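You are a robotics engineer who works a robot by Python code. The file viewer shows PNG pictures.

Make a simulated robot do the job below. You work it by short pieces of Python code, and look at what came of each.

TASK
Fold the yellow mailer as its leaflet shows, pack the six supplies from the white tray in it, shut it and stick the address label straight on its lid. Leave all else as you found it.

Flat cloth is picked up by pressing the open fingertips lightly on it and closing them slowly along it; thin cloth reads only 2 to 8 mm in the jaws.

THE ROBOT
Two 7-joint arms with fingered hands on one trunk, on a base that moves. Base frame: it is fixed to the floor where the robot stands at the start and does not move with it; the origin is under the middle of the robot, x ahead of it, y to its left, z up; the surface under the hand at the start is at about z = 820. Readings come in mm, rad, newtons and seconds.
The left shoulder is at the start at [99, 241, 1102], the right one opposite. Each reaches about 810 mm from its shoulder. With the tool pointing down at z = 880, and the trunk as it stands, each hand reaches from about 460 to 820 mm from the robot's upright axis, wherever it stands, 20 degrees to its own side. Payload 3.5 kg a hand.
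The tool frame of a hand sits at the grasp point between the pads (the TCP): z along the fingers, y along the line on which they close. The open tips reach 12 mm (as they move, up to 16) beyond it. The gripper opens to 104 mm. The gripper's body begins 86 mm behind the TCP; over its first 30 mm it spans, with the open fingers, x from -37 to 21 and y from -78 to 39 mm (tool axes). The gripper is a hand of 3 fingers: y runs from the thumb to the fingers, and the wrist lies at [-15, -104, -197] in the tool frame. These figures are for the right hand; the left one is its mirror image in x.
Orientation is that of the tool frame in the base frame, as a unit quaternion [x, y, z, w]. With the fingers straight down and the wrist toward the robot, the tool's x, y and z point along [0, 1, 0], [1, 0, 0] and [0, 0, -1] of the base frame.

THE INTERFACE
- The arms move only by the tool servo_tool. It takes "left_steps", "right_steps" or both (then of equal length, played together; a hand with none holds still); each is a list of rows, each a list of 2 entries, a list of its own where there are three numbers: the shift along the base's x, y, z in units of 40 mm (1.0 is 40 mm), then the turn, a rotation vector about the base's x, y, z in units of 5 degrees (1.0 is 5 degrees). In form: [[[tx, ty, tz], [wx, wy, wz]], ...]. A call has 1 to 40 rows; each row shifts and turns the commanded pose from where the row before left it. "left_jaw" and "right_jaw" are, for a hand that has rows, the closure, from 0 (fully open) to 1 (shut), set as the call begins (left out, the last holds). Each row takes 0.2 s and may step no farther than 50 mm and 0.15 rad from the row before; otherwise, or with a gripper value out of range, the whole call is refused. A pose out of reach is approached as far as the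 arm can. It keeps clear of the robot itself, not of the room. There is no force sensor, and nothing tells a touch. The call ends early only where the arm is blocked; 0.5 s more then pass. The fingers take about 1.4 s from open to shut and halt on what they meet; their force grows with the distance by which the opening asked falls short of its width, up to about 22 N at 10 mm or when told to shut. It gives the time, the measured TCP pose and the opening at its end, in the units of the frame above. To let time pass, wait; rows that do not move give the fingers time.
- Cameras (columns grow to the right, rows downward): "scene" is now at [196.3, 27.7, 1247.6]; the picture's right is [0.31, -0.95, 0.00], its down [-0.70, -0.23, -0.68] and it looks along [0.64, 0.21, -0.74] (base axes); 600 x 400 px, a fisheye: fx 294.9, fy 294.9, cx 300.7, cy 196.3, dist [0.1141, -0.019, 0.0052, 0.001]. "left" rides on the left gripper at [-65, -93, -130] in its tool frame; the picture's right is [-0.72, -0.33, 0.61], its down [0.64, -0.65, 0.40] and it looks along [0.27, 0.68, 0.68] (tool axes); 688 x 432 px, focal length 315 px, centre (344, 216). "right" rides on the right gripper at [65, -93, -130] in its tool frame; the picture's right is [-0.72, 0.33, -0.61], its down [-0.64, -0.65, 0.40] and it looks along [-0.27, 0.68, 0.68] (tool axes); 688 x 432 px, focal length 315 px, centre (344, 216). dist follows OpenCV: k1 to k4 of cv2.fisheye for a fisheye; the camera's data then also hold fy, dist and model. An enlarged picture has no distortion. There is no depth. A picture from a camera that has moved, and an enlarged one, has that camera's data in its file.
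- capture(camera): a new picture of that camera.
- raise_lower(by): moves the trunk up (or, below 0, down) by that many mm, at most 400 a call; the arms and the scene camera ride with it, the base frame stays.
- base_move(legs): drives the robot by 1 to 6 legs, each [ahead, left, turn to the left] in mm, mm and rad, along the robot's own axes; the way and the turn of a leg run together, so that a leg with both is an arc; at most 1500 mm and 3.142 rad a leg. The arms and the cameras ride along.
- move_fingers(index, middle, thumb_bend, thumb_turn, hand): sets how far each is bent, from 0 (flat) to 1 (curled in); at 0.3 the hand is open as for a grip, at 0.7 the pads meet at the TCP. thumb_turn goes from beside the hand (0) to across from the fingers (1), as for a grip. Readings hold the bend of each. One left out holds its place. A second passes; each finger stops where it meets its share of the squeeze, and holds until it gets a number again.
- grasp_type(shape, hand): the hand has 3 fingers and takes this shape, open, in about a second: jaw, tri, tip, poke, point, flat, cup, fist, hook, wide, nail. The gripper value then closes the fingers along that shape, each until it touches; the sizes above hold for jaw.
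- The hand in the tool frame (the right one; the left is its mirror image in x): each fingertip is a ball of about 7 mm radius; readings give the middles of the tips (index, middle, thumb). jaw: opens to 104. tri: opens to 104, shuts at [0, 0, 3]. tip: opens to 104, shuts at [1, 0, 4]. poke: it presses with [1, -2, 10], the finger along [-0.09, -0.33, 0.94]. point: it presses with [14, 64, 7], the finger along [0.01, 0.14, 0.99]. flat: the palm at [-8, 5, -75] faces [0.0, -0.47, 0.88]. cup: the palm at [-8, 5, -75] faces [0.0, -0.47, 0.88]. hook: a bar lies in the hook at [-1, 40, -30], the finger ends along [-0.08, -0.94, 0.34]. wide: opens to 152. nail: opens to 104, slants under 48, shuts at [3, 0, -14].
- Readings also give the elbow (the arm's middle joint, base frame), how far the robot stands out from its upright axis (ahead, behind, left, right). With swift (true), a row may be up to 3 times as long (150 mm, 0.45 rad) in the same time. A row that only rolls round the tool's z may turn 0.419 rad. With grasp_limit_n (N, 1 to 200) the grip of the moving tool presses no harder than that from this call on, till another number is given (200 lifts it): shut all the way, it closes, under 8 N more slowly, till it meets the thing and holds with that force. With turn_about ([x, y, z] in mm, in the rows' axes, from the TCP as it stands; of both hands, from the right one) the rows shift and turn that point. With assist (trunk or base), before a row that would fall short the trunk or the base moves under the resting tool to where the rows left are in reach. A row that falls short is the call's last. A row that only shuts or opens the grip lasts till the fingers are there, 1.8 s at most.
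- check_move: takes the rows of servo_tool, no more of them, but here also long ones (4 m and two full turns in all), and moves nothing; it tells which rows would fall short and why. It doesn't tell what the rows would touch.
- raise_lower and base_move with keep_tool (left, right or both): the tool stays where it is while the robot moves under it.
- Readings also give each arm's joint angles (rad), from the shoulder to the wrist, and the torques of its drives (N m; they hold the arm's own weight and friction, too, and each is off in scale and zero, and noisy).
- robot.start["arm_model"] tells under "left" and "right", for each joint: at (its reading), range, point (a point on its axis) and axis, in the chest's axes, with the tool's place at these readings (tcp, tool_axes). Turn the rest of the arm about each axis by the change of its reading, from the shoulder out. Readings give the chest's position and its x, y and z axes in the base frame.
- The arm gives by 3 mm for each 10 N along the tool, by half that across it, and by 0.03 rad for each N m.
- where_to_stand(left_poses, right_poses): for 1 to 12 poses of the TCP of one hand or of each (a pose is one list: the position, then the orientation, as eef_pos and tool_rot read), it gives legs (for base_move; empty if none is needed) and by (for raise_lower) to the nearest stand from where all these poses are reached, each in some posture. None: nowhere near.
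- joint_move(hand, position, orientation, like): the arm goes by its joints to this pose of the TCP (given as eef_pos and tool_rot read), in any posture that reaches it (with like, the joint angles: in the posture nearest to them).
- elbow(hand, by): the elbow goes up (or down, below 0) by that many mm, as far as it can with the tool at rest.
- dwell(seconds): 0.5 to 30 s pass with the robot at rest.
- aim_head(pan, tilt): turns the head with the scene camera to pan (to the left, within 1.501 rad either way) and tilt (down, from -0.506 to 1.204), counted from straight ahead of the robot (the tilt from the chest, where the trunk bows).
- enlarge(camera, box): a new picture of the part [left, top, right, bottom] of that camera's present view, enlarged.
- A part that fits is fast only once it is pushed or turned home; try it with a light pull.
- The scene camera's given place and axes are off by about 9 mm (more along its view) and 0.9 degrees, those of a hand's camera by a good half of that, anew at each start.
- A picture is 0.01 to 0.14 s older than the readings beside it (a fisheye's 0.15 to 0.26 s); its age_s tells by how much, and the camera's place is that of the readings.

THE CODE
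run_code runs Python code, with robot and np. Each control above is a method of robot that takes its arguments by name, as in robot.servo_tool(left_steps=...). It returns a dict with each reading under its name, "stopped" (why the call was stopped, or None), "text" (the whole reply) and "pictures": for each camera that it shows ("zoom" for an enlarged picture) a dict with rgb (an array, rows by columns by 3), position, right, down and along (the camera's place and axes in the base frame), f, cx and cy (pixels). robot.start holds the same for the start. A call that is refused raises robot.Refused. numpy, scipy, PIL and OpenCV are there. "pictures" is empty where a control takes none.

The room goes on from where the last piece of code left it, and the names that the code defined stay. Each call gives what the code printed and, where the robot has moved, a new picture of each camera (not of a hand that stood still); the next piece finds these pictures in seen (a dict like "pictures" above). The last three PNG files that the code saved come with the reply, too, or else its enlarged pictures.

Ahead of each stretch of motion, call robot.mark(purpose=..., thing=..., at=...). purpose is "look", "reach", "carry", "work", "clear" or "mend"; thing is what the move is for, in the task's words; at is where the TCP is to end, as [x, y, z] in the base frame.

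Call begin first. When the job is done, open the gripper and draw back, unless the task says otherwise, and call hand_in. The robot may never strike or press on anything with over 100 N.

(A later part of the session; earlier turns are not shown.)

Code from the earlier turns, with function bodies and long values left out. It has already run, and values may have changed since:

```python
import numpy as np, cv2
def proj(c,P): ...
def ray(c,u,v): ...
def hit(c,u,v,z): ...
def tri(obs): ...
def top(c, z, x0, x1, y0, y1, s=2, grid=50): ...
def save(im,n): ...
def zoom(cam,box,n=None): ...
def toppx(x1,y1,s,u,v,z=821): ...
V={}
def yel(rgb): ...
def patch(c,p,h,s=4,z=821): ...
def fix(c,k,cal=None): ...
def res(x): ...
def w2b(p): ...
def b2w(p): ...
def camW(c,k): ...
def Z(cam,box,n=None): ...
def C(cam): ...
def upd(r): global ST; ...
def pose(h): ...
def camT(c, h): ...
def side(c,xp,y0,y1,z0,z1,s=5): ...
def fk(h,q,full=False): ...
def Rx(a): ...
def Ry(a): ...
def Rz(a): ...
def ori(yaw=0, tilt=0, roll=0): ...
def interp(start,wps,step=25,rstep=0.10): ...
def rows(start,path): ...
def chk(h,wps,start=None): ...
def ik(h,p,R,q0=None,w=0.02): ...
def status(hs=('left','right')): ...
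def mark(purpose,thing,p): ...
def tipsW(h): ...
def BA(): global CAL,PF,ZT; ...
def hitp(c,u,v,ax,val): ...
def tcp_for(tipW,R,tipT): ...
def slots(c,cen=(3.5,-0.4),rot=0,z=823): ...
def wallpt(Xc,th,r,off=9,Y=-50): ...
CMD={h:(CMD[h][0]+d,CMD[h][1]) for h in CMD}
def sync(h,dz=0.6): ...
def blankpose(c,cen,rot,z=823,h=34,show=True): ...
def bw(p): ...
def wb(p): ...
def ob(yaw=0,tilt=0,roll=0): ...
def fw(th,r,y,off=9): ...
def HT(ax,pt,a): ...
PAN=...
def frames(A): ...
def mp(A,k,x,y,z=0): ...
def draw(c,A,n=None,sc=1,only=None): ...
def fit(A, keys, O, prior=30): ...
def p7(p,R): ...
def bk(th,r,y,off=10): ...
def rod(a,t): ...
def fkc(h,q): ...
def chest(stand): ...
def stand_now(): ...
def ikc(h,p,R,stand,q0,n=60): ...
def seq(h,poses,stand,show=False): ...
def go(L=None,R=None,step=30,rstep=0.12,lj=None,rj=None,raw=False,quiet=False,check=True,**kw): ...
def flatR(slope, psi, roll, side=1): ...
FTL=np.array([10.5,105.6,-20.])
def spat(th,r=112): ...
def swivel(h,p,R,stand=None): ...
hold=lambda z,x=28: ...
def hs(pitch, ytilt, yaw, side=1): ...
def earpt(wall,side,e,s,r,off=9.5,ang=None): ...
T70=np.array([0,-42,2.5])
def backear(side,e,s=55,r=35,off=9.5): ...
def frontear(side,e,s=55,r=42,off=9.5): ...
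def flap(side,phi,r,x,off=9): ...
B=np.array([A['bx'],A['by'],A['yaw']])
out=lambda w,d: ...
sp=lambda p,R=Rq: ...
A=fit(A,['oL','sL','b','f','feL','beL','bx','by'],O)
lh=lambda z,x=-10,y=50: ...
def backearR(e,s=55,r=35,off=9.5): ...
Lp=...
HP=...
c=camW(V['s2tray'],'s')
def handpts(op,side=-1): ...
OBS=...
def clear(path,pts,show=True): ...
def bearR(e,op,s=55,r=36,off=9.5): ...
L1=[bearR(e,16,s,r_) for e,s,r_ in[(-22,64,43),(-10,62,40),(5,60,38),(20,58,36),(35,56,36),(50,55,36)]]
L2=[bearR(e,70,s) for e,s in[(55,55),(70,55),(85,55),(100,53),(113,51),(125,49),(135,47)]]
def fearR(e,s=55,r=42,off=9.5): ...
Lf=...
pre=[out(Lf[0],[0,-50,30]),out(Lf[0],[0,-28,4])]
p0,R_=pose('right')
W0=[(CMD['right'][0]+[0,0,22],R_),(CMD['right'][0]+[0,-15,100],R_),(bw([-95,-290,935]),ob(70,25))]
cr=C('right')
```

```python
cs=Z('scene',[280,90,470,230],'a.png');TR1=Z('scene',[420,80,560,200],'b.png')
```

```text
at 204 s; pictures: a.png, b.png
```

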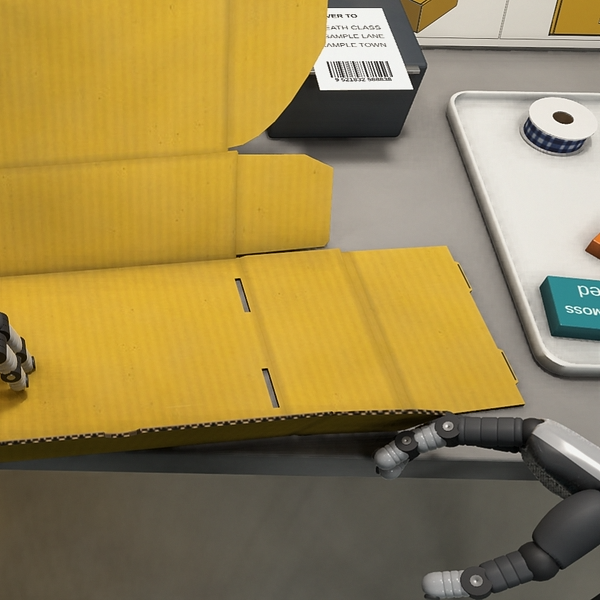

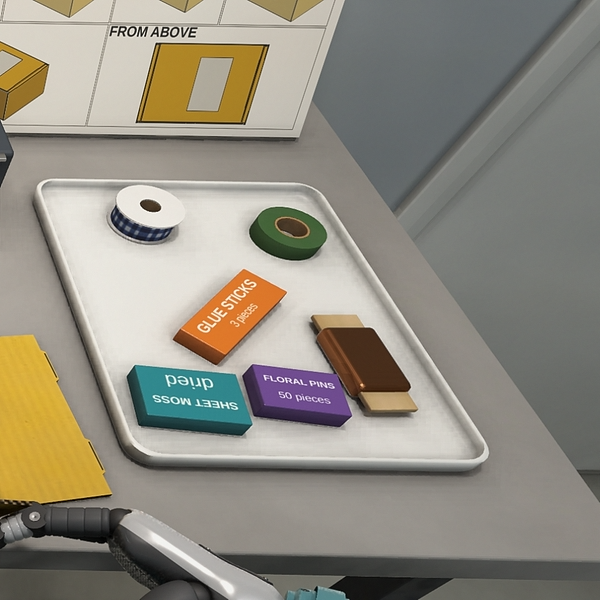

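```python
def setB():
    global B;B=np.array([A['bx'],A['by'],A['yaw']])
cl=C('left')
O=[(cs,243,295,'base',44.5,-125.3,1.5),(cs,271,387,'base',-44.5,-125.3,1.5),(cs,448,246,'iR',79,-302,1.5),(cs,524,404,'iR',-79,-302,1.5),(cs,332,168,'beR',150,-207.5),(cs,234,150,'b',167,-126),(cs,120,436,'f',-167.5,0),(cl,276,301,'base',44.5,125.3,1.5),(cl,457,68,'f',-167.5,128),(cr,556,86,'iR',79,-302,1.5)]
A=fit(A,['bx','by','yaw','b','f','beR'],O);setB()
Lf=[fearR(e,s) for e,s in[(-10,58),(6,56),(22,55),(38,55),(54,55),(70,55),(85,55),(100,53),(113,51),(125,49),(135,47)]]
mark('work','front right ear of the mailer',Lf[-1][0])
r=go(R=Lf,step=20,quiet=True)
a=np.radians(A['f']);pin=(bw([-84-42*np.cos(a)+3*np.sin(a),-92,821.5+42*np.sin(a)+3*np.cos(a)]),hs(22,18,0,-1))
r=go(R=interp(CMD['right'],[pin],4,0.05)+[pin]*4,raw=True,rj=1.0)
upd(robot.dwell(seconds=0.5));status(('right',))
zoom('right',[150,100,500,400],'a.png');cs=Z('scene',[200,60,470,260],'b.png')
```

```text
{'bx': np.float64(-109.1), 'by': np.float64(-70.3), 'yaw': np.float64(7.2), 'b': np.float64(51.2), 'f': np.float64(65.2), 'beR': np.float64(-3.4)} res [1.8, -0.2, 1.9, -0.2, -2.1, -0.1, 1.1, 0.3, 0.0, -0.3, -0.1, 2.6, 5.3, -1.4, -1.2, 0.8, 1.2, 0.4, -3.2, 1.0]
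right p [-193.1, -173.8, 860.7] err [2.5, 0.1, -0.2] [0.2, -0.0, -0.2] w 50.6 bend [0.44, 0.46, 0.52, 1.0]
   tipsW [[-156.0, -158.7, 874.7], [-154.8, -165.1, 861.1], [-215.6, -176.3, 852.5]] tipsT [[4.1, 42.0, 4.5], [-10.4, 37.7, 3.5], [-0.2, -23.8, 3.2]]
   q [0.22, 0.75, -0.46, 1.71, 2.24, -0.63, -0.52] tq [6.43, 6.05, 3.91, 4.22, 0.49, -0.13, 0.0] elb [-518.0, -485.0, 950.0]
right p [-193.2, -173.8, 860.6] err [2.4, 0.1, -0.3] [0.2, -0.0, -0.2] w 47.1 bend [0.44, 0.46, 0.61, 1.0]
   tipsW [[-156.1, -158.7, 874.6], [-154.9, -165.2, 861.0], [-211.6, -176.0, 854.1]] tipsT [[4.1, 42.0, 4.5], [-10.4, 37.7, 3.5], [0.0, -19.5, 2.5]]
   q [0.22, 0.75, -0.46, 1.71, 2.24, -0.63, -0.52] tq [6.21, 5.66, 4.02, 4.46, 0.46, -0.12, -0.02] elb [-518.0, -485.0, 950.0]
at 210 s; pictures: scene, right, a.png, b.png
```

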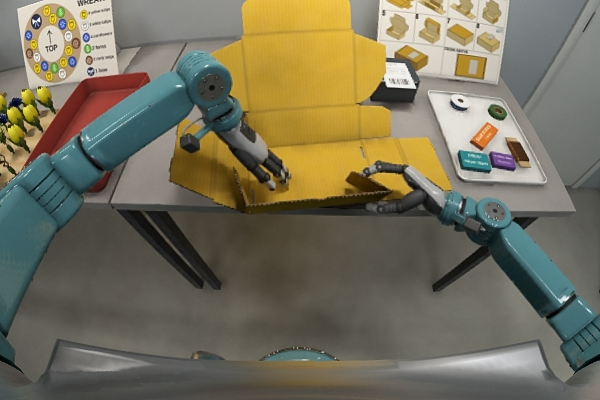

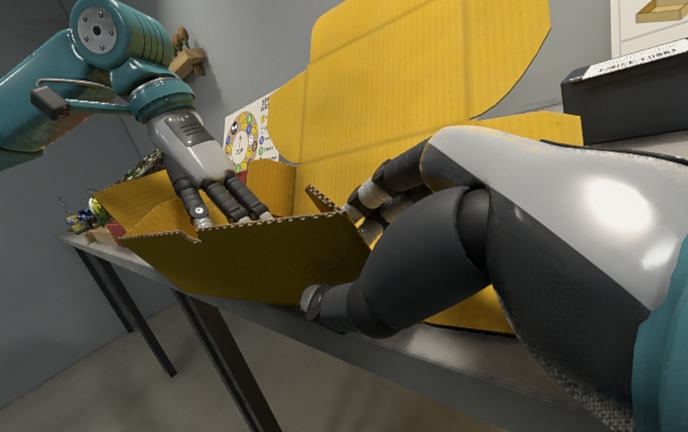

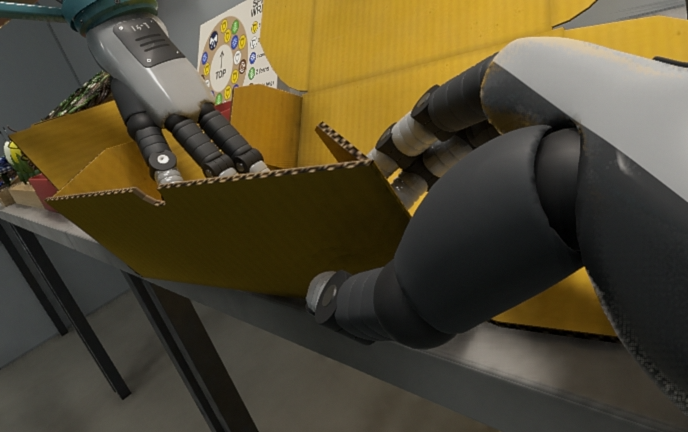

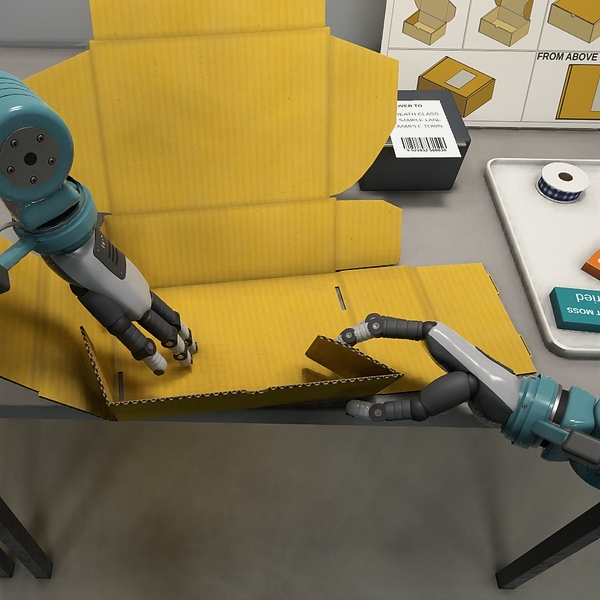

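```python
upd(robot.dwell(seconds=1.5));status(('right',))
cs=Z('scene',[200,60,470,260],'b.png')
```

```text
right p [-194.2, -173.0, 859.8] err [1.5, 0.9, -1.1] [0.1, 0.1, -0.0] w 29.7 bend [0.54, 0.55, 0.65, 1.0]
   tipsW [[-170.9, -163.0, 871.5], [-164.7, -166.8, 856.6], [-198.4, -173.2, 859.4]] tipsT [[5.3, 27.3, 2.1], [-11.2, 27.9, 3.5], [1.1, -4.1, 0.4]]
   q [0.22, 0.75, -0.46, 1.71, 2.24, -0.63, -0.52] tq [7.57, 5.61, 4.93, 4.21, 0.67, 0.28, 0.04] elb [-518.0, -485.0, 950.0]
at 213 s; pictures: scene, right, b.png
```

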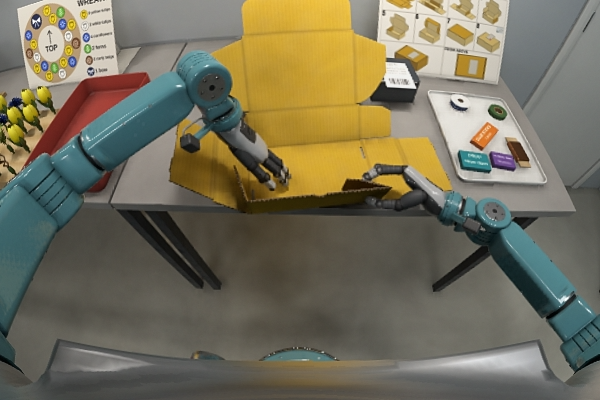

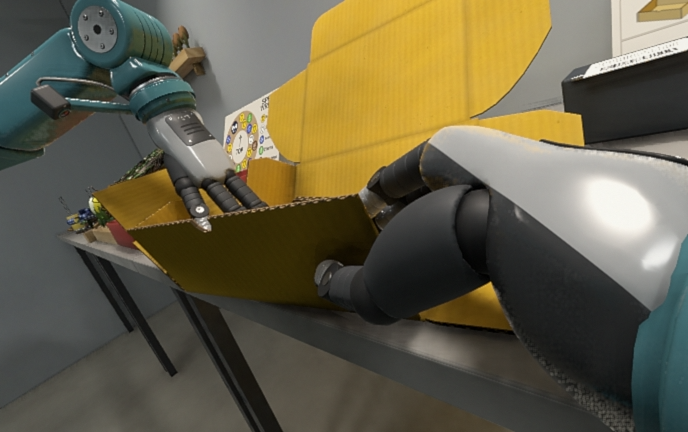

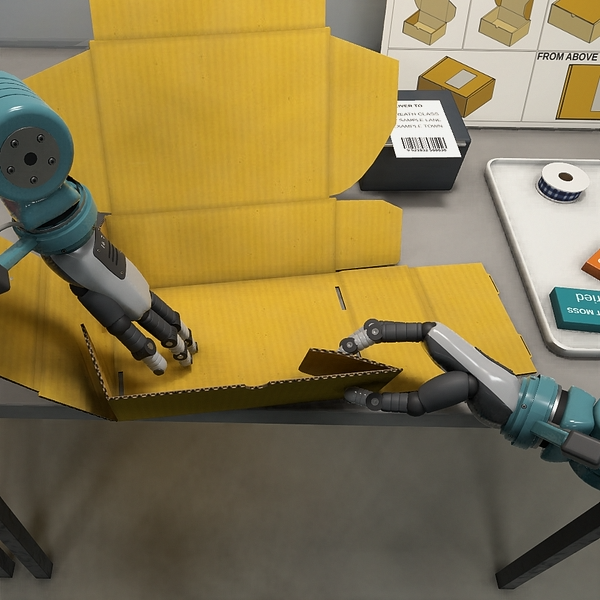

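```python
upd(robot.dwell(seconds=2));status(('right',))
cs=Z('scene',[200,60,470,260],'b.png');cl=C('left')
```

```text
right p [-193.3, -174.4, 859.6] err [2.3, -0.5, -1.3] [0.1, 0.0, -0.2] w 14.6 bend [0.6, 0.62, 0.72, 1.0]
   tipsW [[-176.4, -165.3, 869.4], [-171.7, -171.6, 854.6], [-192.1, -173.5, 861.0]] tipsT [[5.6, 20.7, 2.8], [-11.1, 19.3, 2.0], [1.1, 1.8, 0.1]]
   q [0.22, 0.75, -0.46, 1.71, 2.24, -0.62, -0.52] tq [6.92, 5.76, 4.84, 5.05, 0.79, -0.09, -0.01] elb [-519.0, -487.0, 948.0]
at 215 s; pictures: scene, right, b.png
```

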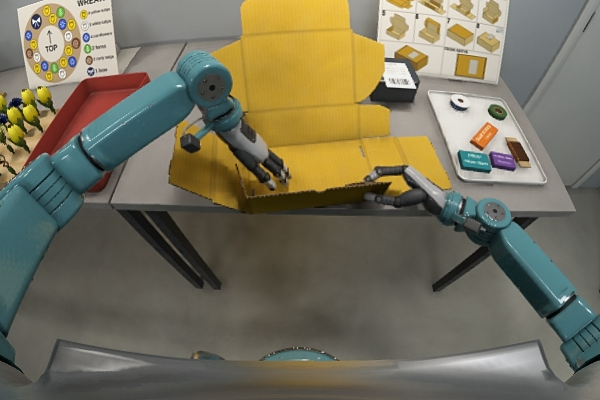

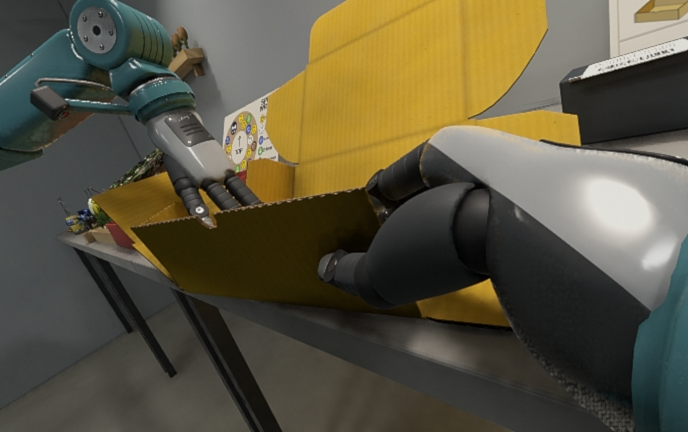

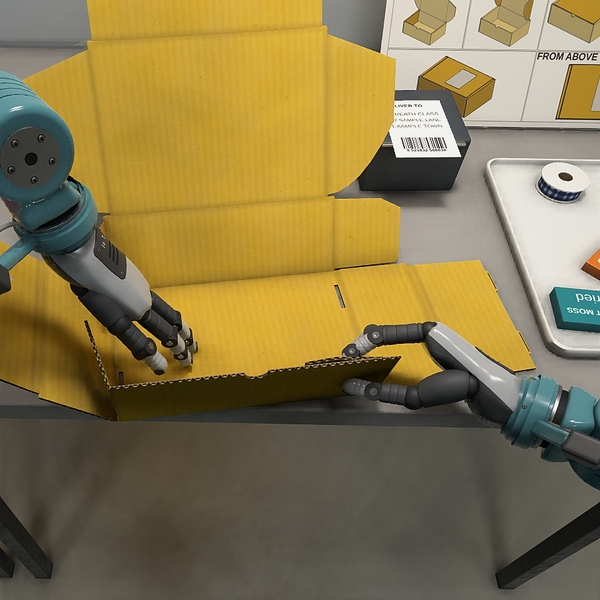

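```python
O=[(cs,340,296,'base',44.5,-125.3,1.5),(cs,481,261,'iR',79,-302,1.5),(cs,534,369,'iR',-79,-302,1.5),(cs,399,206,'beR',150,-207.5),(cs,329,196,'b',167,-126),(cs,257,372,'f',-167.5,0),(cs,109,386,'f',-167.5,128),(cs,401,357,'f',-167.5,-128),(cs,40,396,'oL',-85.5,215)]
A=fit(A,['bx','by','yaw','b','f'],O);setB()
def moved(w,B0,B1,t):
    Bt=B0+(B1-B0)*t;Rd=Rz(Bt[2]-B0[2]);return (Rd@(w[0]-[B0[0],B0[1],0])+[Bt[0],Bt[1],0],Rd@w[1])
B1=np.array([-124,-22,-5.5]);B0=B.copy()
mark('carry','yellow mailer',moved(CMD['right'],B0,B1,1)[0])
l0=(CMD['left'][0]+[0,0,22],CMD['left'][1]);r0_=(CMD['right'][0]+[0,0,1],CMD['right'][1])
ts=np.linspace(0,1,8)[1:]
Lp=[(CMD['left'][0]+[0,0,11],CMD['left'][1]),l0]+[moved(l0,B0,B1,t) for t in ts]
Rp=[CMD['right'],r0_]+[moved(r0_,B0,B1,t) for t in ts]
r=go(L=Lp,R=Rp,raw=True);upd(robot.dwell(seconds=0.5))
cs=Z('scene',[180,60,450,260],'b.png');cl=C('left')
```

```text
{'bx': np.float64(-106.0), 'by': np.float64(-67.6), 'yaw': np.float64(8.3), 'b': np.float64(50.1), 'f': np.float64(79.0)} res [0.1, 0.4, -2.9, -0.4, 0.8, -0.1, -0.7, 1.5, 1.5, 1.9, 0.0, -0.3, -0.3, 1.5, -1.2, -0.4, 3.0, -1.8]
left p [-129.6, 136.7, 873.8] err [0.6, -1.3, -1.3] [-0.1, -0.3, -0.1] w 96.1 bend [0.0, 0.0, 0.32, 0.0]
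   tipsW [[-151.5, 41.7, 852.8], [-130.1, 33.2, 844.1], [-178.1, 68.9, 890.4]] tipsT [[-11.2, 95.8, -25.2], [11.0, 105.2, -20.0], [-40.5, 57.3, -47.9]]
   q [1.25, 0.53, -1.1, 1.5, 1.28, -1.62, -0.84] tq [8.78, 0.58, 7.31, 2.8, 0.26, 0.17, 0.04] elb [-320.0, 326.0, 1061.0]
right p [-235.3, -103.6, 860.5] err [1.2, 0.2, -1.4] [0.1, -0.0, -0.0] w 14.4 bend [0.6, 0.61, 0.71, 1.0]
   tipsW [[-216.6, -98.7, 870.3], [-212.7, -104.2, 855.5], [-232.5, -102.6, 860.4]] tipsT [[5.6, 20.7, 2.8], [-10.7, 20.2, 3.7], [-0.4, 2.6, 1.2]]
   q [0.15, 0.8, -0.76, 2.04, 2.06, 0.04, -0.41] tq [4.3, 4.94, 3.64, 5.06, -0.06, 0.08, -0.04] elb [-537.0, -493.0, 953.0]
at 219 s; pictures: scene, right, left, b.png
```

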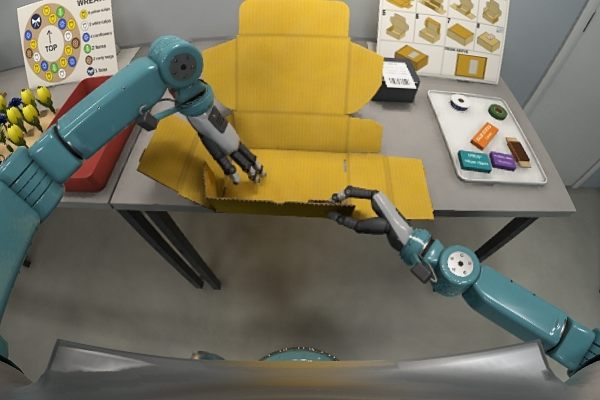

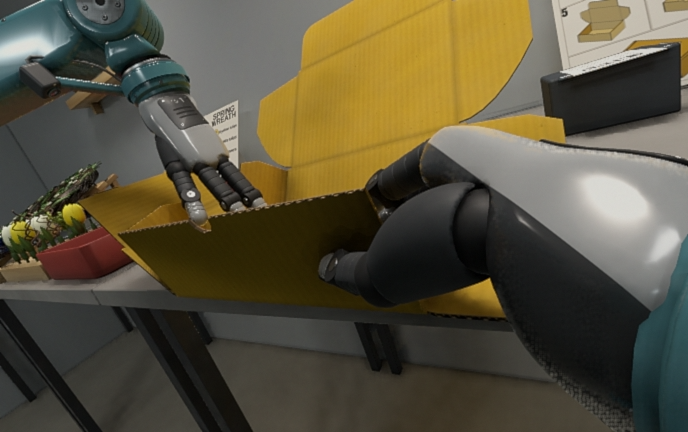

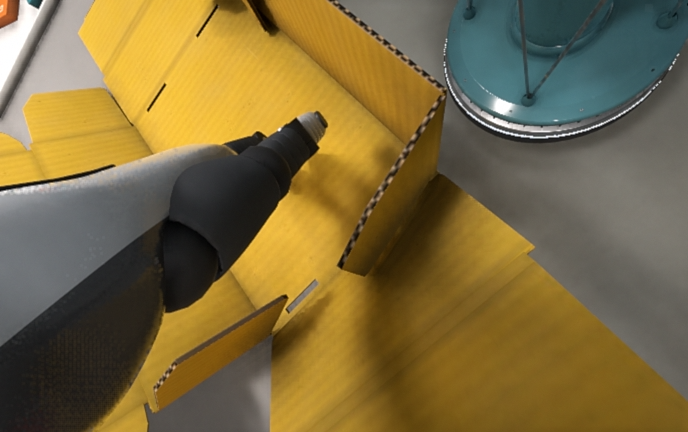

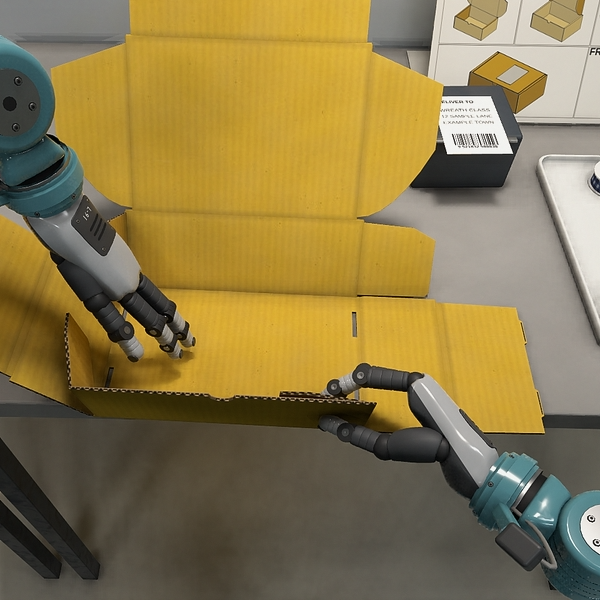

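```python
A.update(bx=-120,by=-22,yaw=-5,f=76)
O=[(cs,354,325,'base',44.5,-125.3,1.5),(cs,516,307,'iR',79,-302,1.5),(cs,545,432,'iR',-79,-302,1.5),(cs,433,239,'beR',150,-207.5),(cs,358,217,'b',167,-126),(cs,221,398,'f',-167.5,0),(cs,70,389,'f',-167.5,128),(cs,376,403,'f',-167.5,-128),(cl,301,297,'base',44.5,125.3,1.5),(cl,156,97,'base',44.5,-125.3,1.5),(cl,446,93,'f',-167.5,128),(cl,534,249,'oL',-85.5,215)]
A=fit(A,['bx','by','yaw','b','f','oL'],O);setB()
Rst=flatR(65,0,0);lh=lambda z,x=0,y=15:(tcp_for(bw([x,y,z]),Rst,FTL),Rst)
r=go(L=[lh(840),(*lh(820),8)],step=20,quiet=True)
A['f']=70
Lb=[fearR(e,s) for e,s in[(135,47),(120,50),(105,53),(90,55),(75,57)]]
def bearR(e,s=55,r=36,off=9.5):
    R=hs(np.interp(e,[30,110],[30,18]),np.interp(e,[60,135],[0,-12]),np.interp(e,[0,70],[15,0]),-1);return (tcp_for(earpt('b',-1,e,s,r,off),R,T70),R)
Lp=[bearR(e,s,r_) for e,s,r_ in[(-15,62,47),(-3,60,42),(10,57,39),(25,55,36),(40,55,35),(55,55,35),(70,55,35),(85,55,35),(100,53,35),(113,51,35),(125,49,35),(135,47,35)]]
pre=[out(Lb[-1],[10,-50,25]),out(Lp[0],[-70,-45,30]),out(Lp[0],[0,-40,6])]
clear(interp(Lb[-1],pre+Lp,10),handpts(70));print(chk('right',Lb+pre+Lp)['text'])
```

```text
{'bx': np.float64(-126.3), 'by': np.float64(-15.4), 'yaw': np.float64(-2.3), 'b': np.float64(47.5), 'f': np.float64(75.6), 'oL': np.float64(42.1)} res [0.7, -1.0, -1.9, -0.0, -1.7, 0.8, -0.3, 0.8, 2.1, 3.5, 1.2, -1.7, 0.4, -0.1, -0.1, 0.8, 1.4, 1.3, 0.9, 1.8, -0.3, -0.8, -0.2, 0.2]
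{'label': (33, 'pip', 33), 'table': (1, 'mid', 38), 'tray': (27, 'flange', 33), 'items': (16, 'wrist', 33)}
every row is in reach
right fingertips at the last pose, as now bent (base frame): [[541.0, 208.0, 867.0], [534.0, 205.0, 851.0], [521.0, 213.0, 866.0]]
at 220 s; pictures: scene, left
```

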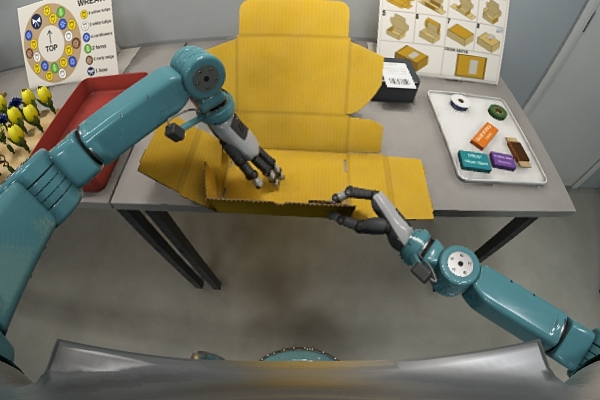

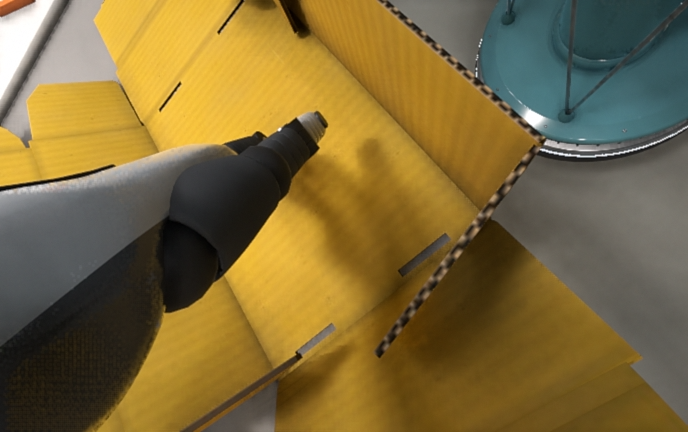

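```python
import inspect
status()
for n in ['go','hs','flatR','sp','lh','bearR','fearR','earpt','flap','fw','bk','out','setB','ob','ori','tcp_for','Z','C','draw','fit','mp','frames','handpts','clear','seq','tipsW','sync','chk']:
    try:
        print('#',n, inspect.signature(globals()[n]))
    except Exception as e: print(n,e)
print(A)
print(B if 'B' in globals() else None)
for nm,L in (('Lb',Lb),('pre',pre),('Lp',Lp)):
    print(nm)
    for w in L: print(np.round(w[0],1), np.round(w[1][:,2],2), np.round(w[1][:,1],2), w[2:] )
```

```text
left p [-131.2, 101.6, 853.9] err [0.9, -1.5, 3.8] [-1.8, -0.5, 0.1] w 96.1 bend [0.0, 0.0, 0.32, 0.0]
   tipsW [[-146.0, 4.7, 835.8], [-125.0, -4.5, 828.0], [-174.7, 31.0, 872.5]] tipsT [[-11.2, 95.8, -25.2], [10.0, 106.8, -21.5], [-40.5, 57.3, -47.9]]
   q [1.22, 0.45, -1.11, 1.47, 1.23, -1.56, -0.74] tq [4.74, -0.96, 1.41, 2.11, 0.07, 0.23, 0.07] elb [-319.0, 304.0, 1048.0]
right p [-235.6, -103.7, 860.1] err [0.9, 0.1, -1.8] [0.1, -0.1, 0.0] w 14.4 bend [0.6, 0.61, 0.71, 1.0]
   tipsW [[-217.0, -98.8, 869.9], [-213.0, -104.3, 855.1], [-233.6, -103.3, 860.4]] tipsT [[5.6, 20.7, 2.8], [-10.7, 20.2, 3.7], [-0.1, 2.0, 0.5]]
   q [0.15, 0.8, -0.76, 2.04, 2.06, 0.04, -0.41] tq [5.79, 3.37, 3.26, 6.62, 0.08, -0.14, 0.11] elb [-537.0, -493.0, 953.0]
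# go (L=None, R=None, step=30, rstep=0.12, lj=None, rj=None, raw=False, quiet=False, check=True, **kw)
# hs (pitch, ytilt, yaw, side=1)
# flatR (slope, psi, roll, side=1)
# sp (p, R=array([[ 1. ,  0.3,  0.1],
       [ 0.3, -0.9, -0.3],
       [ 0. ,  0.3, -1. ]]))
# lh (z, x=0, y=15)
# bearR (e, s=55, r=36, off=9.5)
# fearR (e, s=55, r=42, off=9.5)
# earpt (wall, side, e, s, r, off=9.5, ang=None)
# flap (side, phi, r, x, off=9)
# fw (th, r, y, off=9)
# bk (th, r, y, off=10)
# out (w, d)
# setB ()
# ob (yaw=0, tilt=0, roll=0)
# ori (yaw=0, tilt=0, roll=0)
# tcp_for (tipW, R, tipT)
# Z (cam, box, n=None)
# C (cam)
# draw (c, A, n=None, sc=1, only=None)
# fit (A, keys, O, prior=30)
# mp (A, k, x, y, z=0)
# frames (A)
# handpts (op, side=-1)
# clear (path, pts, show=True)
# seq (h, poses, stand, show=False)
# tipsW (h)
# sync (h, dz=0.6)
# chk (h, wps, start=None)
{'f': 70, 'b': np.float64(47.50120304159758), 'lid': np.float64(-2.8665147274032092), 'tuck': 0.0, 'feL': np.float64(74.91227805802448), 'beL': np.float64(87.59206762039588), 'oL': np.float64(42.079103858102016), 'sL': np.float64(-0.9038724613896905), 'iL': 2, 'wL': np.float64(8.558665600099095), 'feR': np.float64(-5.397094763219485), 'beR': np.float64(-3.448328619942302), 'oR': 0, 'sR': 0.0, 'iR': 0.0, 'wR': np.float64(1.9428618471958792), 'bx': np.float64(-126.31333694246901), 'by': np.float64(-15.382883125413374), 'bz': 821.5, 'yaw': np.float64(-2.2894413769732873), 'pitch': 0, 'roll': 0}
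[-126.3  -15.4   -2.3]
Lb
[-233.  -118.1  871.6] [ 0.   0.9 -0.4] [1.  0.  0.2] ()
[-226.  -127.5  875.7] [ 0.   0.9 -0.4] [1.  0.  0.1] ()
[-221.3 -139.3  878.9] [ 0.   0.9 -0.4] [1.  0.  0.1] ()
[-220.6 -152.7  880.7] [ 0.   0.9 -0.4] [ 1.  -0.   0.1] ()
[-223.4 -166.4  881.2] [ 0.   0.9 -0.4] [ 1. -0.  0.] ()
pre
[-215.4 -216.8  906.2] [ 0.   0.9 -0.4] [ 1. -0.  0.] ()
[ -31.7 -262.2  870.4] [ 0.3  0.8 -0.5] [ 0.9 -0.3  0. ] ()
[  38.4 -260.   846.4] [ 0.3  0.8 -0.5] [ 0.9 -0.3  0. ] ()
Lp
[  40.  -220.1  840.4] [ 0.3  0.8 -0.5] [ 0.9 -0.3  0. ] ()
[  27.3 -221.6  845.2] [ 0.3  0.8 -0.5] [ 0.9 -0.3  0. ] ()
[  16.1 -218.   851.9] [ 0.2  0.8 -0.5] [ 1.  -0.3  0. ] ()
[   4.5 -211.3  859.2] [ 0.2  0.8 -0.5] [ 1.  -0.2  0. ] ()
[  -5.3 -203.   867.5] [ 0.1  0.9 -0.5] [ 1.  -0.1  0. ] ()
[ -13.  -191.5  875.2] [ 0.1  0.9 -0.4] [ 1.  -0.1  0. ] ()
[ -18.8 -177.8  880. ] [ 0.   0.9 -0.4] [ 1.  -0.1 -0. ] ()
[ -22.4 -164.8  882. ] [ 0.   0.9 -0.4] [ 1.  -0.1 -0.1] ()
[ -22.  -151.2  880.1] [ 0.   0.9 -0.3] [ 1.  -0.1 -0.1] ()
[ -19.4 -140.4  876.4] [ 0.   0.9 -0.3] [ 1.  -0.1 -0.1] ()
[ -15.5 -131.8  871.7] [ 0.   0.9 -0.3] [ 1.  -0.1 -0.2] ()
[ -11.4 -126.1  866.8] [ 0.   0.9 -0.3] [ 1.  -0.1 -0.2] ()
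at 220 s; pictures: none, as the robot has not moved
```

```python
np.set_printoptions(precision=2,suppress=True)
src={}
c=C('scene'); 
Z('scene',[150,80,450,330],'z1.png')
draw(C('right'),A,'d1.png')
draw(C('left'),A,'d2.png')
```

```text
at 220 s; pictures: z1.png, d1.png, d2.png
```

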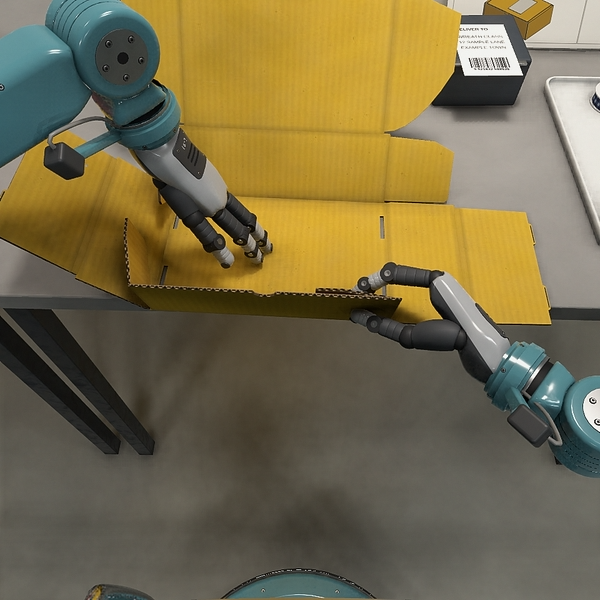

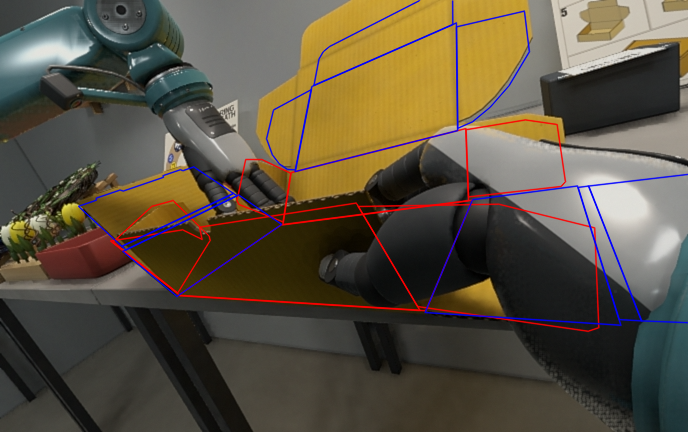

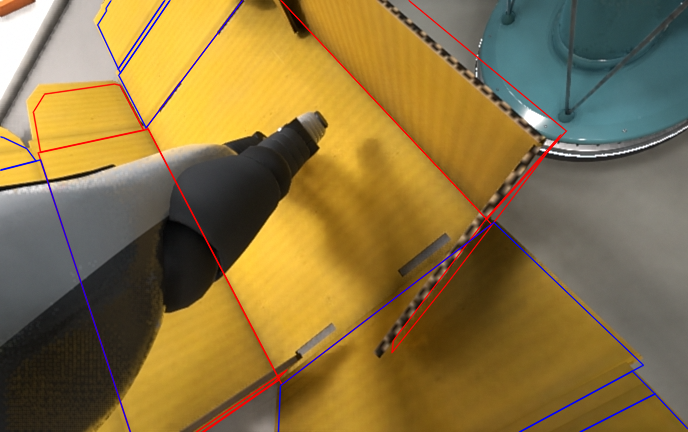

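```python
cs=Z('scene',[250,20,450,220]); cr=Z('right',[230,0,630,250]); cl=Z('left',[0,40,240,220])
draw(cs,A,'d0.png',sc=1.5);draw(cr,A,'d1.png',sc=1.5);draw(cl,A,'d2.png',sc=1.2)
print(cs['rgb'].shape,cr['rgb'].shape,cl['rgb'].shape)
print({k:(v[0],v[3]) for k,v in PAN.items()})
```

```text
(600, 600, 3) (432, 688, 3) (432, 688, 3)
{'base': (None, [(-84, -131.5), (84, -131.5), (84, 131.5), (-84, 131.5)]), 'f': ('base', [(-84, -128), (-167.5, -128), (-167.5, -10), (-157, 0), (-167.5, 10), (-167.5, 128), (-84, 128)]), 'b': ('base', [(84, -128), (167, -128), (167, 128), (84, 128)]), 'lid': ('b', [(167, -119.5), (331, -119.5), (331, 119.5), (167, 119.5)]), 'tuck': ('lid', [(331, -115), (390, -115), (404, -108), (409, -95), (409, 95), (404, 108), (390, 115), (331, 115)]), 'feL': ('f', [(-88, 128), (-88, 204), (-92, 207.5), (-150, 207.5), (-162, 183), (-165.5, 128)]), 'beL': ('b', [(88, 128), (88, 204), (92, 207.5), (150, 207.5), (162, 183), (165.5, 128)]), 'oL': ('base', [(-85.5, 131.5), (-85.5, 215), (85.5, 215), (85.5, 131.5)]), 'sL': ('oL', [(-82, 215), (-82, 222), (82, 222), (82, 215)]), 'iL': ('sL', [(-82, 222), (-79, 302), (-60, 302), (-58, 305.5), (-30, 305.5), (-28, 302), (28, 302), (30, 305.5), (58, 305.5), (60, 302), (79, 302), (82, 222)]), 'wL': ('lid', [(170, 119.5), (173, 135), (185, 153), (205, 172), (240, 193), (300, 193), (324, 119.5)]), 'feR': ('f', [(-88, -128), (-88, -204), (-92, -207.5), (-150, -207.5), (-162, -183), (-165.5, -128)]), 'beR': ('b', [(88, -128), (88, -204), (92, -207.5), (150, -207.5), (162, -183), (165.5, -128)]), 'oR': ('base', [(-85.5, -131.5), (-85.5, -215), (85.5, -215), (85.5, -131.5)]), 'sR': ('oR', [(-82, -215), (-82, -222), (82, -222), (82, -215)]), 'iR': ('sR', [(-82, -222), (-79, -302), (-60, -302), (-58, -305.5), (-30, -305.5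), (-28, -302), (28, -302), (30, -305.5), (58, -305.5), (60, -302), (79, -302), (82, -222)]), 'wR': ('lid', [(170, -119.5), (173, -135), (185, -153), (205, -172), (240, -193), (300, -193), (324, -119.5)])}
at 220 s; pictures: d0.png, d1.png, d2.png
```

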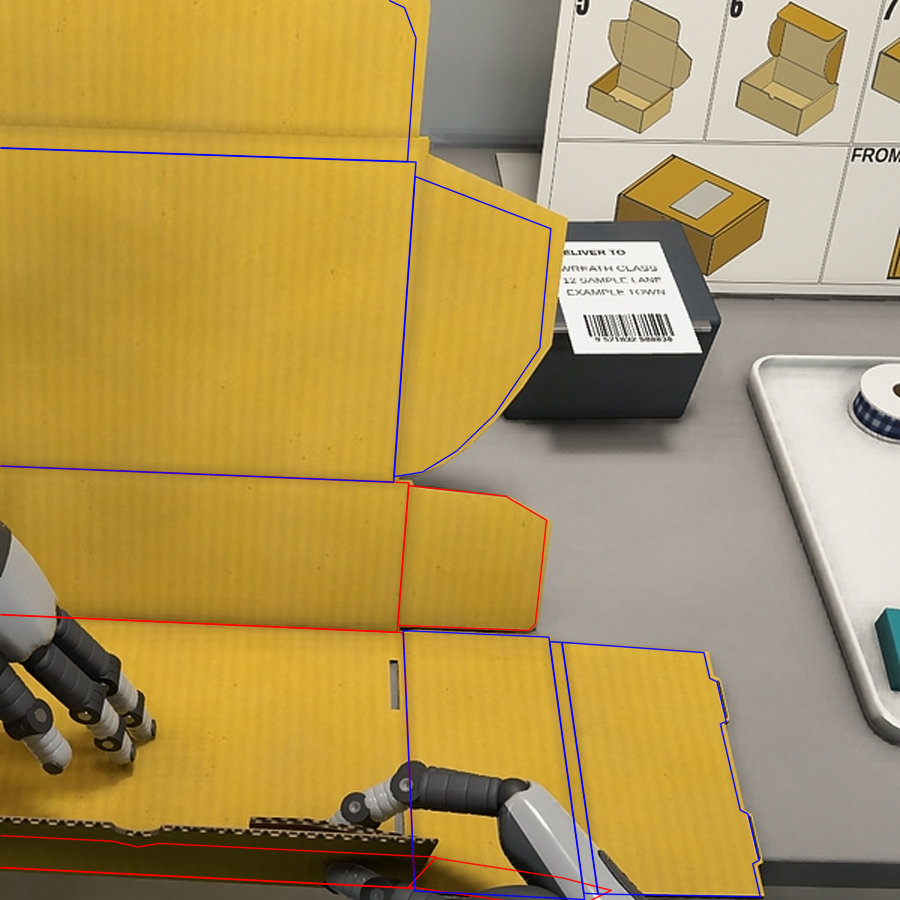

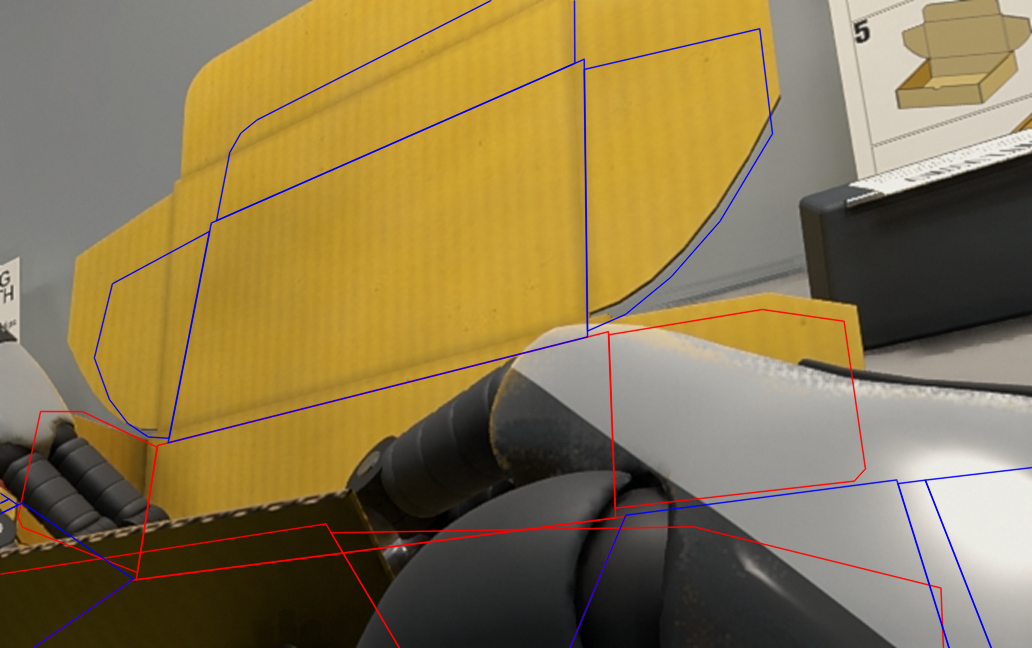

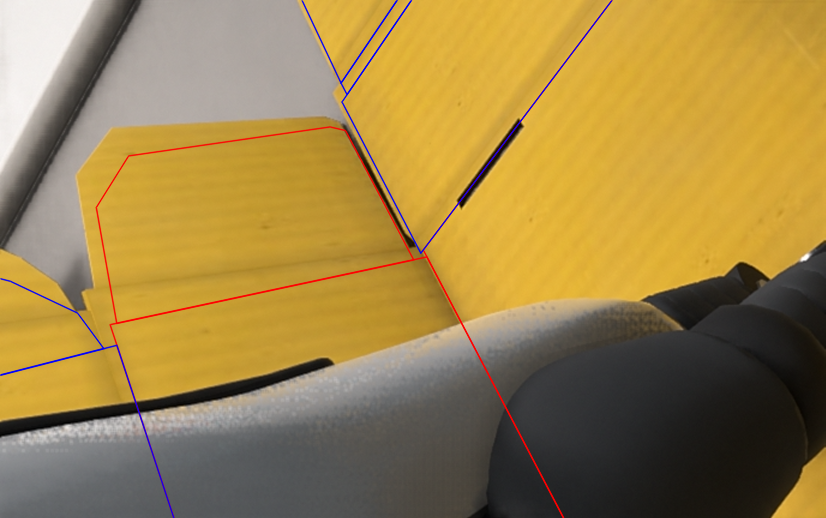

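```python
def sc(c,s,L): return [(c,u/s,v/s,*r) for u,v,*r in L]
O=sc(cs,1.5,[(506,496,'beR',162,-183),(550,520,'beR',150,-207.5),(412,481,'b',167,-128),(429,137,'lid',331,-119.5),(567,217,'wR',300,-193),(552,345,'wR',240,-193),(708,652,'iR',79,-302)])+\
  sc(cr,1.5,[(762,293,'beR',162,-183),(856,305,'beR',150,-207.5),(177,180,'lid',331,119.5),(77,258,'wL',300,193),(68,342,'wL',240,193),(780,97,'wR',240,-193)])+\
  sc(cl,1.2,[(76,175,'beR',162,-183),(112,127,'beR',150,-207.5),(327,116,'beR',92,-207.5),(82,290,'b',167,-128),(334,95,'oR',85.5,-215)])
A2=fit(A,['b','lid','beR','wR','wL','bx','by','yaw'],O)
draw(cs,A2,'d0.png',sc=1.5);draw(cr,A2,'d1.png',sc=1.5);draw(cl,A2,'d2.png',sc=1.2)
```

```text
{'b': np.float64(55.3), 'lid': np.float64(-1.2), 'beR': np.float64(-3.2), 'wR': np.float64(-1.4), 'wL': np.float64(9.1), 'bx': np.float64(-125.8), 'by': np.float64(-17.5), 'yaw': np.float64(-2.4)} res [5.3, 0.3, 3.2, 0.1, 2.4, 1.7, 1.2, 3.9, 1.6, 0.7, 0.5, 0.1, -0.1, 0.5, 2.8, -0.5, -3.3, 0.0, -1.3, 3.2, -0.1, -0.6, 0.6, -0.1, -3.5, 0.4, -0.2, -0.6, -0.5, 0.2, -1.9, 3.6, 6.0, 0.6, 4.9, 3.2]
at 220 s; pictures: d0.png, d1.png, d2.png
```

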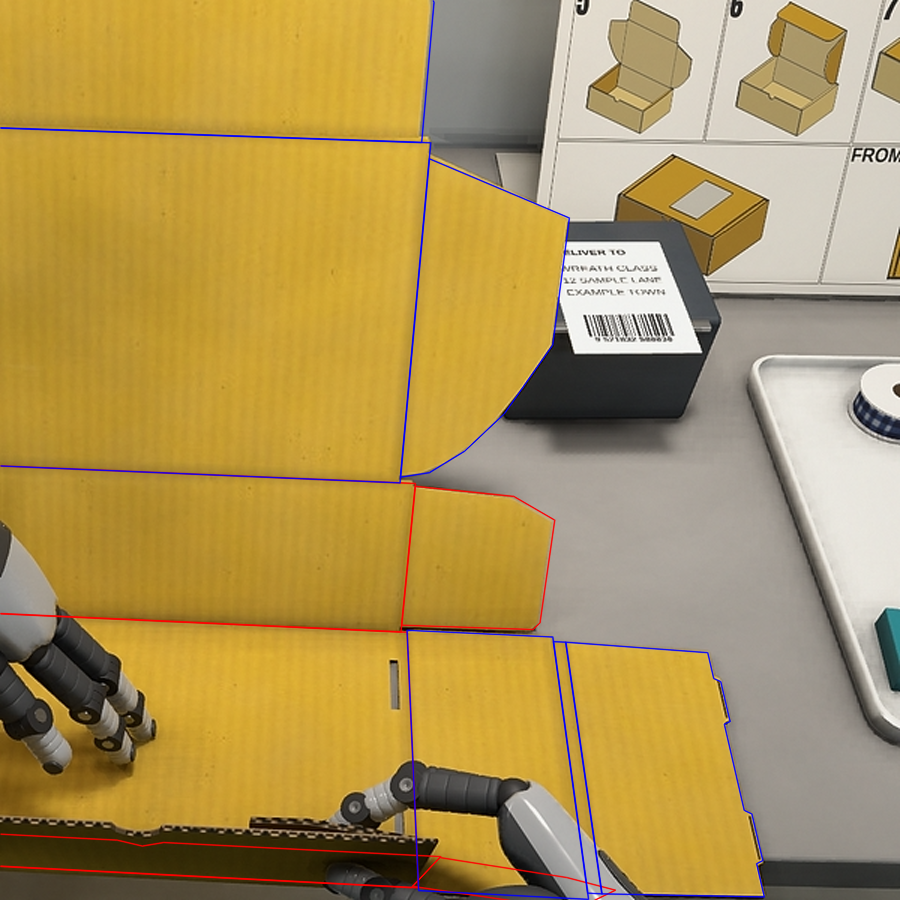

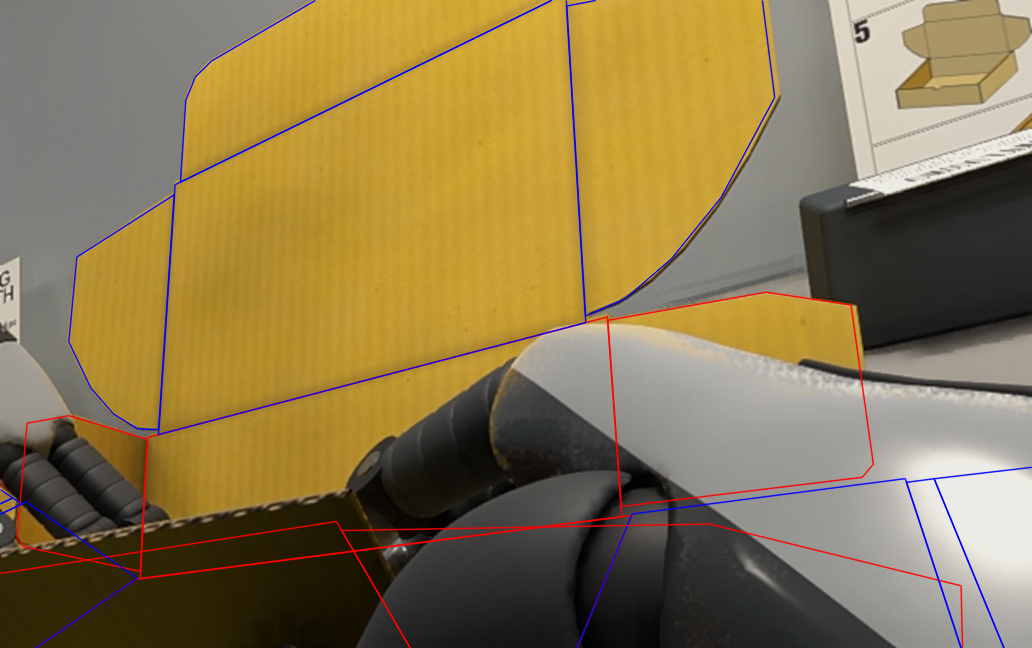

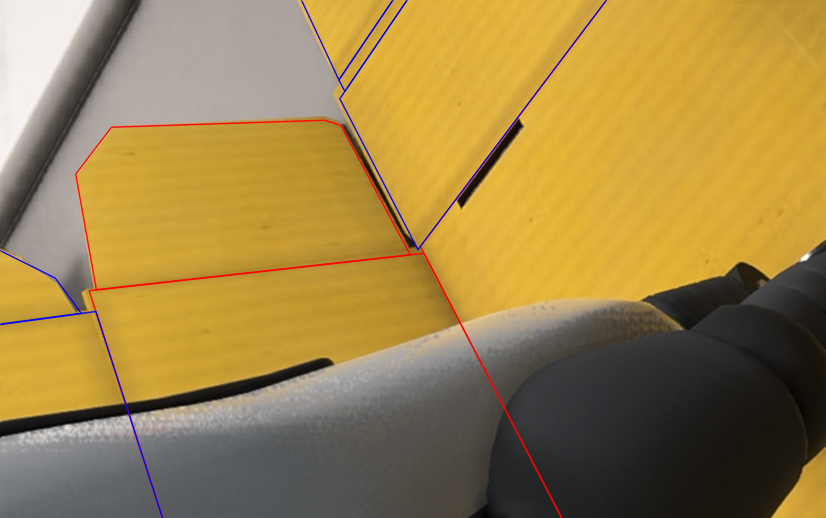

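```python
A.update(b=55.3,lid=-1.2,wR=-1,by=-16.0,bx=-126.0,yaw=-2.35);setB()
es=[-15,0,12,25,38,52,68,83,98,112,125,135]
Lp=[bearR(e,r=38) for e in es]
for e,w in zip(es,Lp): print(e,w[0].round(1),(w[0]+w[1]@[-11,42,4]).round(1),(w[0]+w[1]@[0,-42,3]).round(1))
print(T70,OBS)
pre=[pre[0],(Lp[0][0]+[-70,-42,28],Lp[0][1]),(Lp[0][0]+[-2,-40,5],Lp[0][1])]
path=interp(CMD['right'],Lb+pre+Lp,15,0.1)
clear(path,handpts(70,-1))
print(chk('right',Lb+pre+Lp)['text'][:300])
```

```text
-15 [  30.9 -213.7  840.7] [  70.4 -228.2  829.1] [  -8.4 -198.7  839.2]
0 [  19.3 -217.6  848.6] [  58.8 -232.1  837.1] [ -20.  -202.6  847.1]
12 [  10.3 -216.2  855.2] [  50.4 -228.9  843.7] [ -29.6 -203.   853.7]
25 [   0.7 -211.9  862.3] [  41.4 -222.6  850.8] [ -39.8 -200.6  860.8]
38 [  -8.3 -204.9  869. ] [  32.9 -213.4  857.4] [ -49.3 -195.6  867.5]
52 [ -16.7 -194.5  875.2] [  24.9 -200.4  863.6] [ -58.1 -187.3  873.9]
68 [ -24.  -180.2  879.9] [  17.6 -183.5  867.4] [ -65.8 -175.1  879.5]
83 [ -28.5 -167.1  881.6] [  12.6 -170.2  867.4] [ -70.2 -161.6  883. ]
98 [ -30.  -153.2  881.2] [  10.5 -156.3  865.3] [ -71.6 -147.1  884.3]
112 [ -28.7 -140.1  878.8] [  11.2 -143.1  861.4] [ -70.  -133.6  883.6]
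125 [ -25.1 -128.7  875.1] [  14.1 -132.2  856.3] [ -66.2 -121.8  881.3]
135 [ -21.  -120.8  871.2] [  17.7 -124.6  851.4] [ -61.8 -113.6  878.6]
[  0.  -42.    2.5] {'label': ([106, -330, 894], [222, -250, 902]), 'disp': ([130, -350, 820], [250, -228, 900]), 'table': ([-193, -700, 795], [500, 900, 820]), 'tray': ([-115, -665, 820], [205, -395, 845]), 'items': ([-100, -640, 820], [180, -410, 866]), 'red': ([-160, 396, 820], [260, 700, 876])}
{'table': (1, 'mid', 30), 'tray': (29, 'flange', 27), 'items': (19, 'wrist', 27)}
every row is in reach
right fingertips at the last pose, as now bent (base frame): [[533.0, 216.0, 871.0], [527.0, 213.0, 856.0], [514.0, 221.0, 870.0]]
at 220 s; pictures: scene
```

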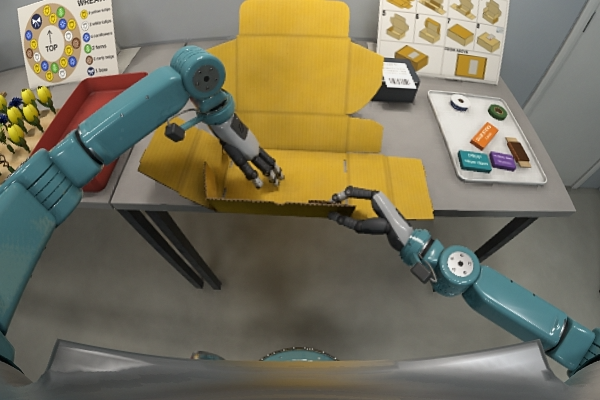

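```python
Lp[0]=(Lp[0][0]+[0,0,4],Lp[0][1]); pre[2]=(pre[2][0]+[0,0,3],pre[2][1])
mark('clear','mailer front right ear',Lb[-1][0])
go(R=[(Lb[0][0],Lb[0][1],4.5)]+[(w[0],w[1],16) for w in Lb[1:]],rj=0.33,quiet=True)
mark('reach','mailer back right ear',Lp[0][0])
go(R=[(pre[0][0],pre[0][1],35),(pre[1][0],pre[1][1],42),(pre[2][0],pre[2][1],30),(Lp[0][0],Lp[0][1],18)])
cs=Z('scene',[250,60,470,260],'z1.png')
```

```text
right p [30.4, -213.3, 843.9] err [-0.5, 0.4, -0.8] [-0.2, -0.1, 0.0] w 69.4 bend [0.43, 0.43, 0.43, 0.99]
   tipsW [[72.2, -219.8, 847.1], [69.9, -228.1, 833.3], [-9.3, -197.3, 842.4]] tipsT [[5.8, 41.8, 3.9], [-10.4, 42.1, 3.3], [0.5, -42.7, 3.7]]
   q [1.18, 0.72, -1.51, 1.22, 2.43, 0.01, 0.09] tq [13.81, 2.43, 5.61, 1.55, 0.09, 0.32, 0.04] elb [-348.0, -464.0, 1048.0]
at 226 s; pictures: scene, right, z1.png
```

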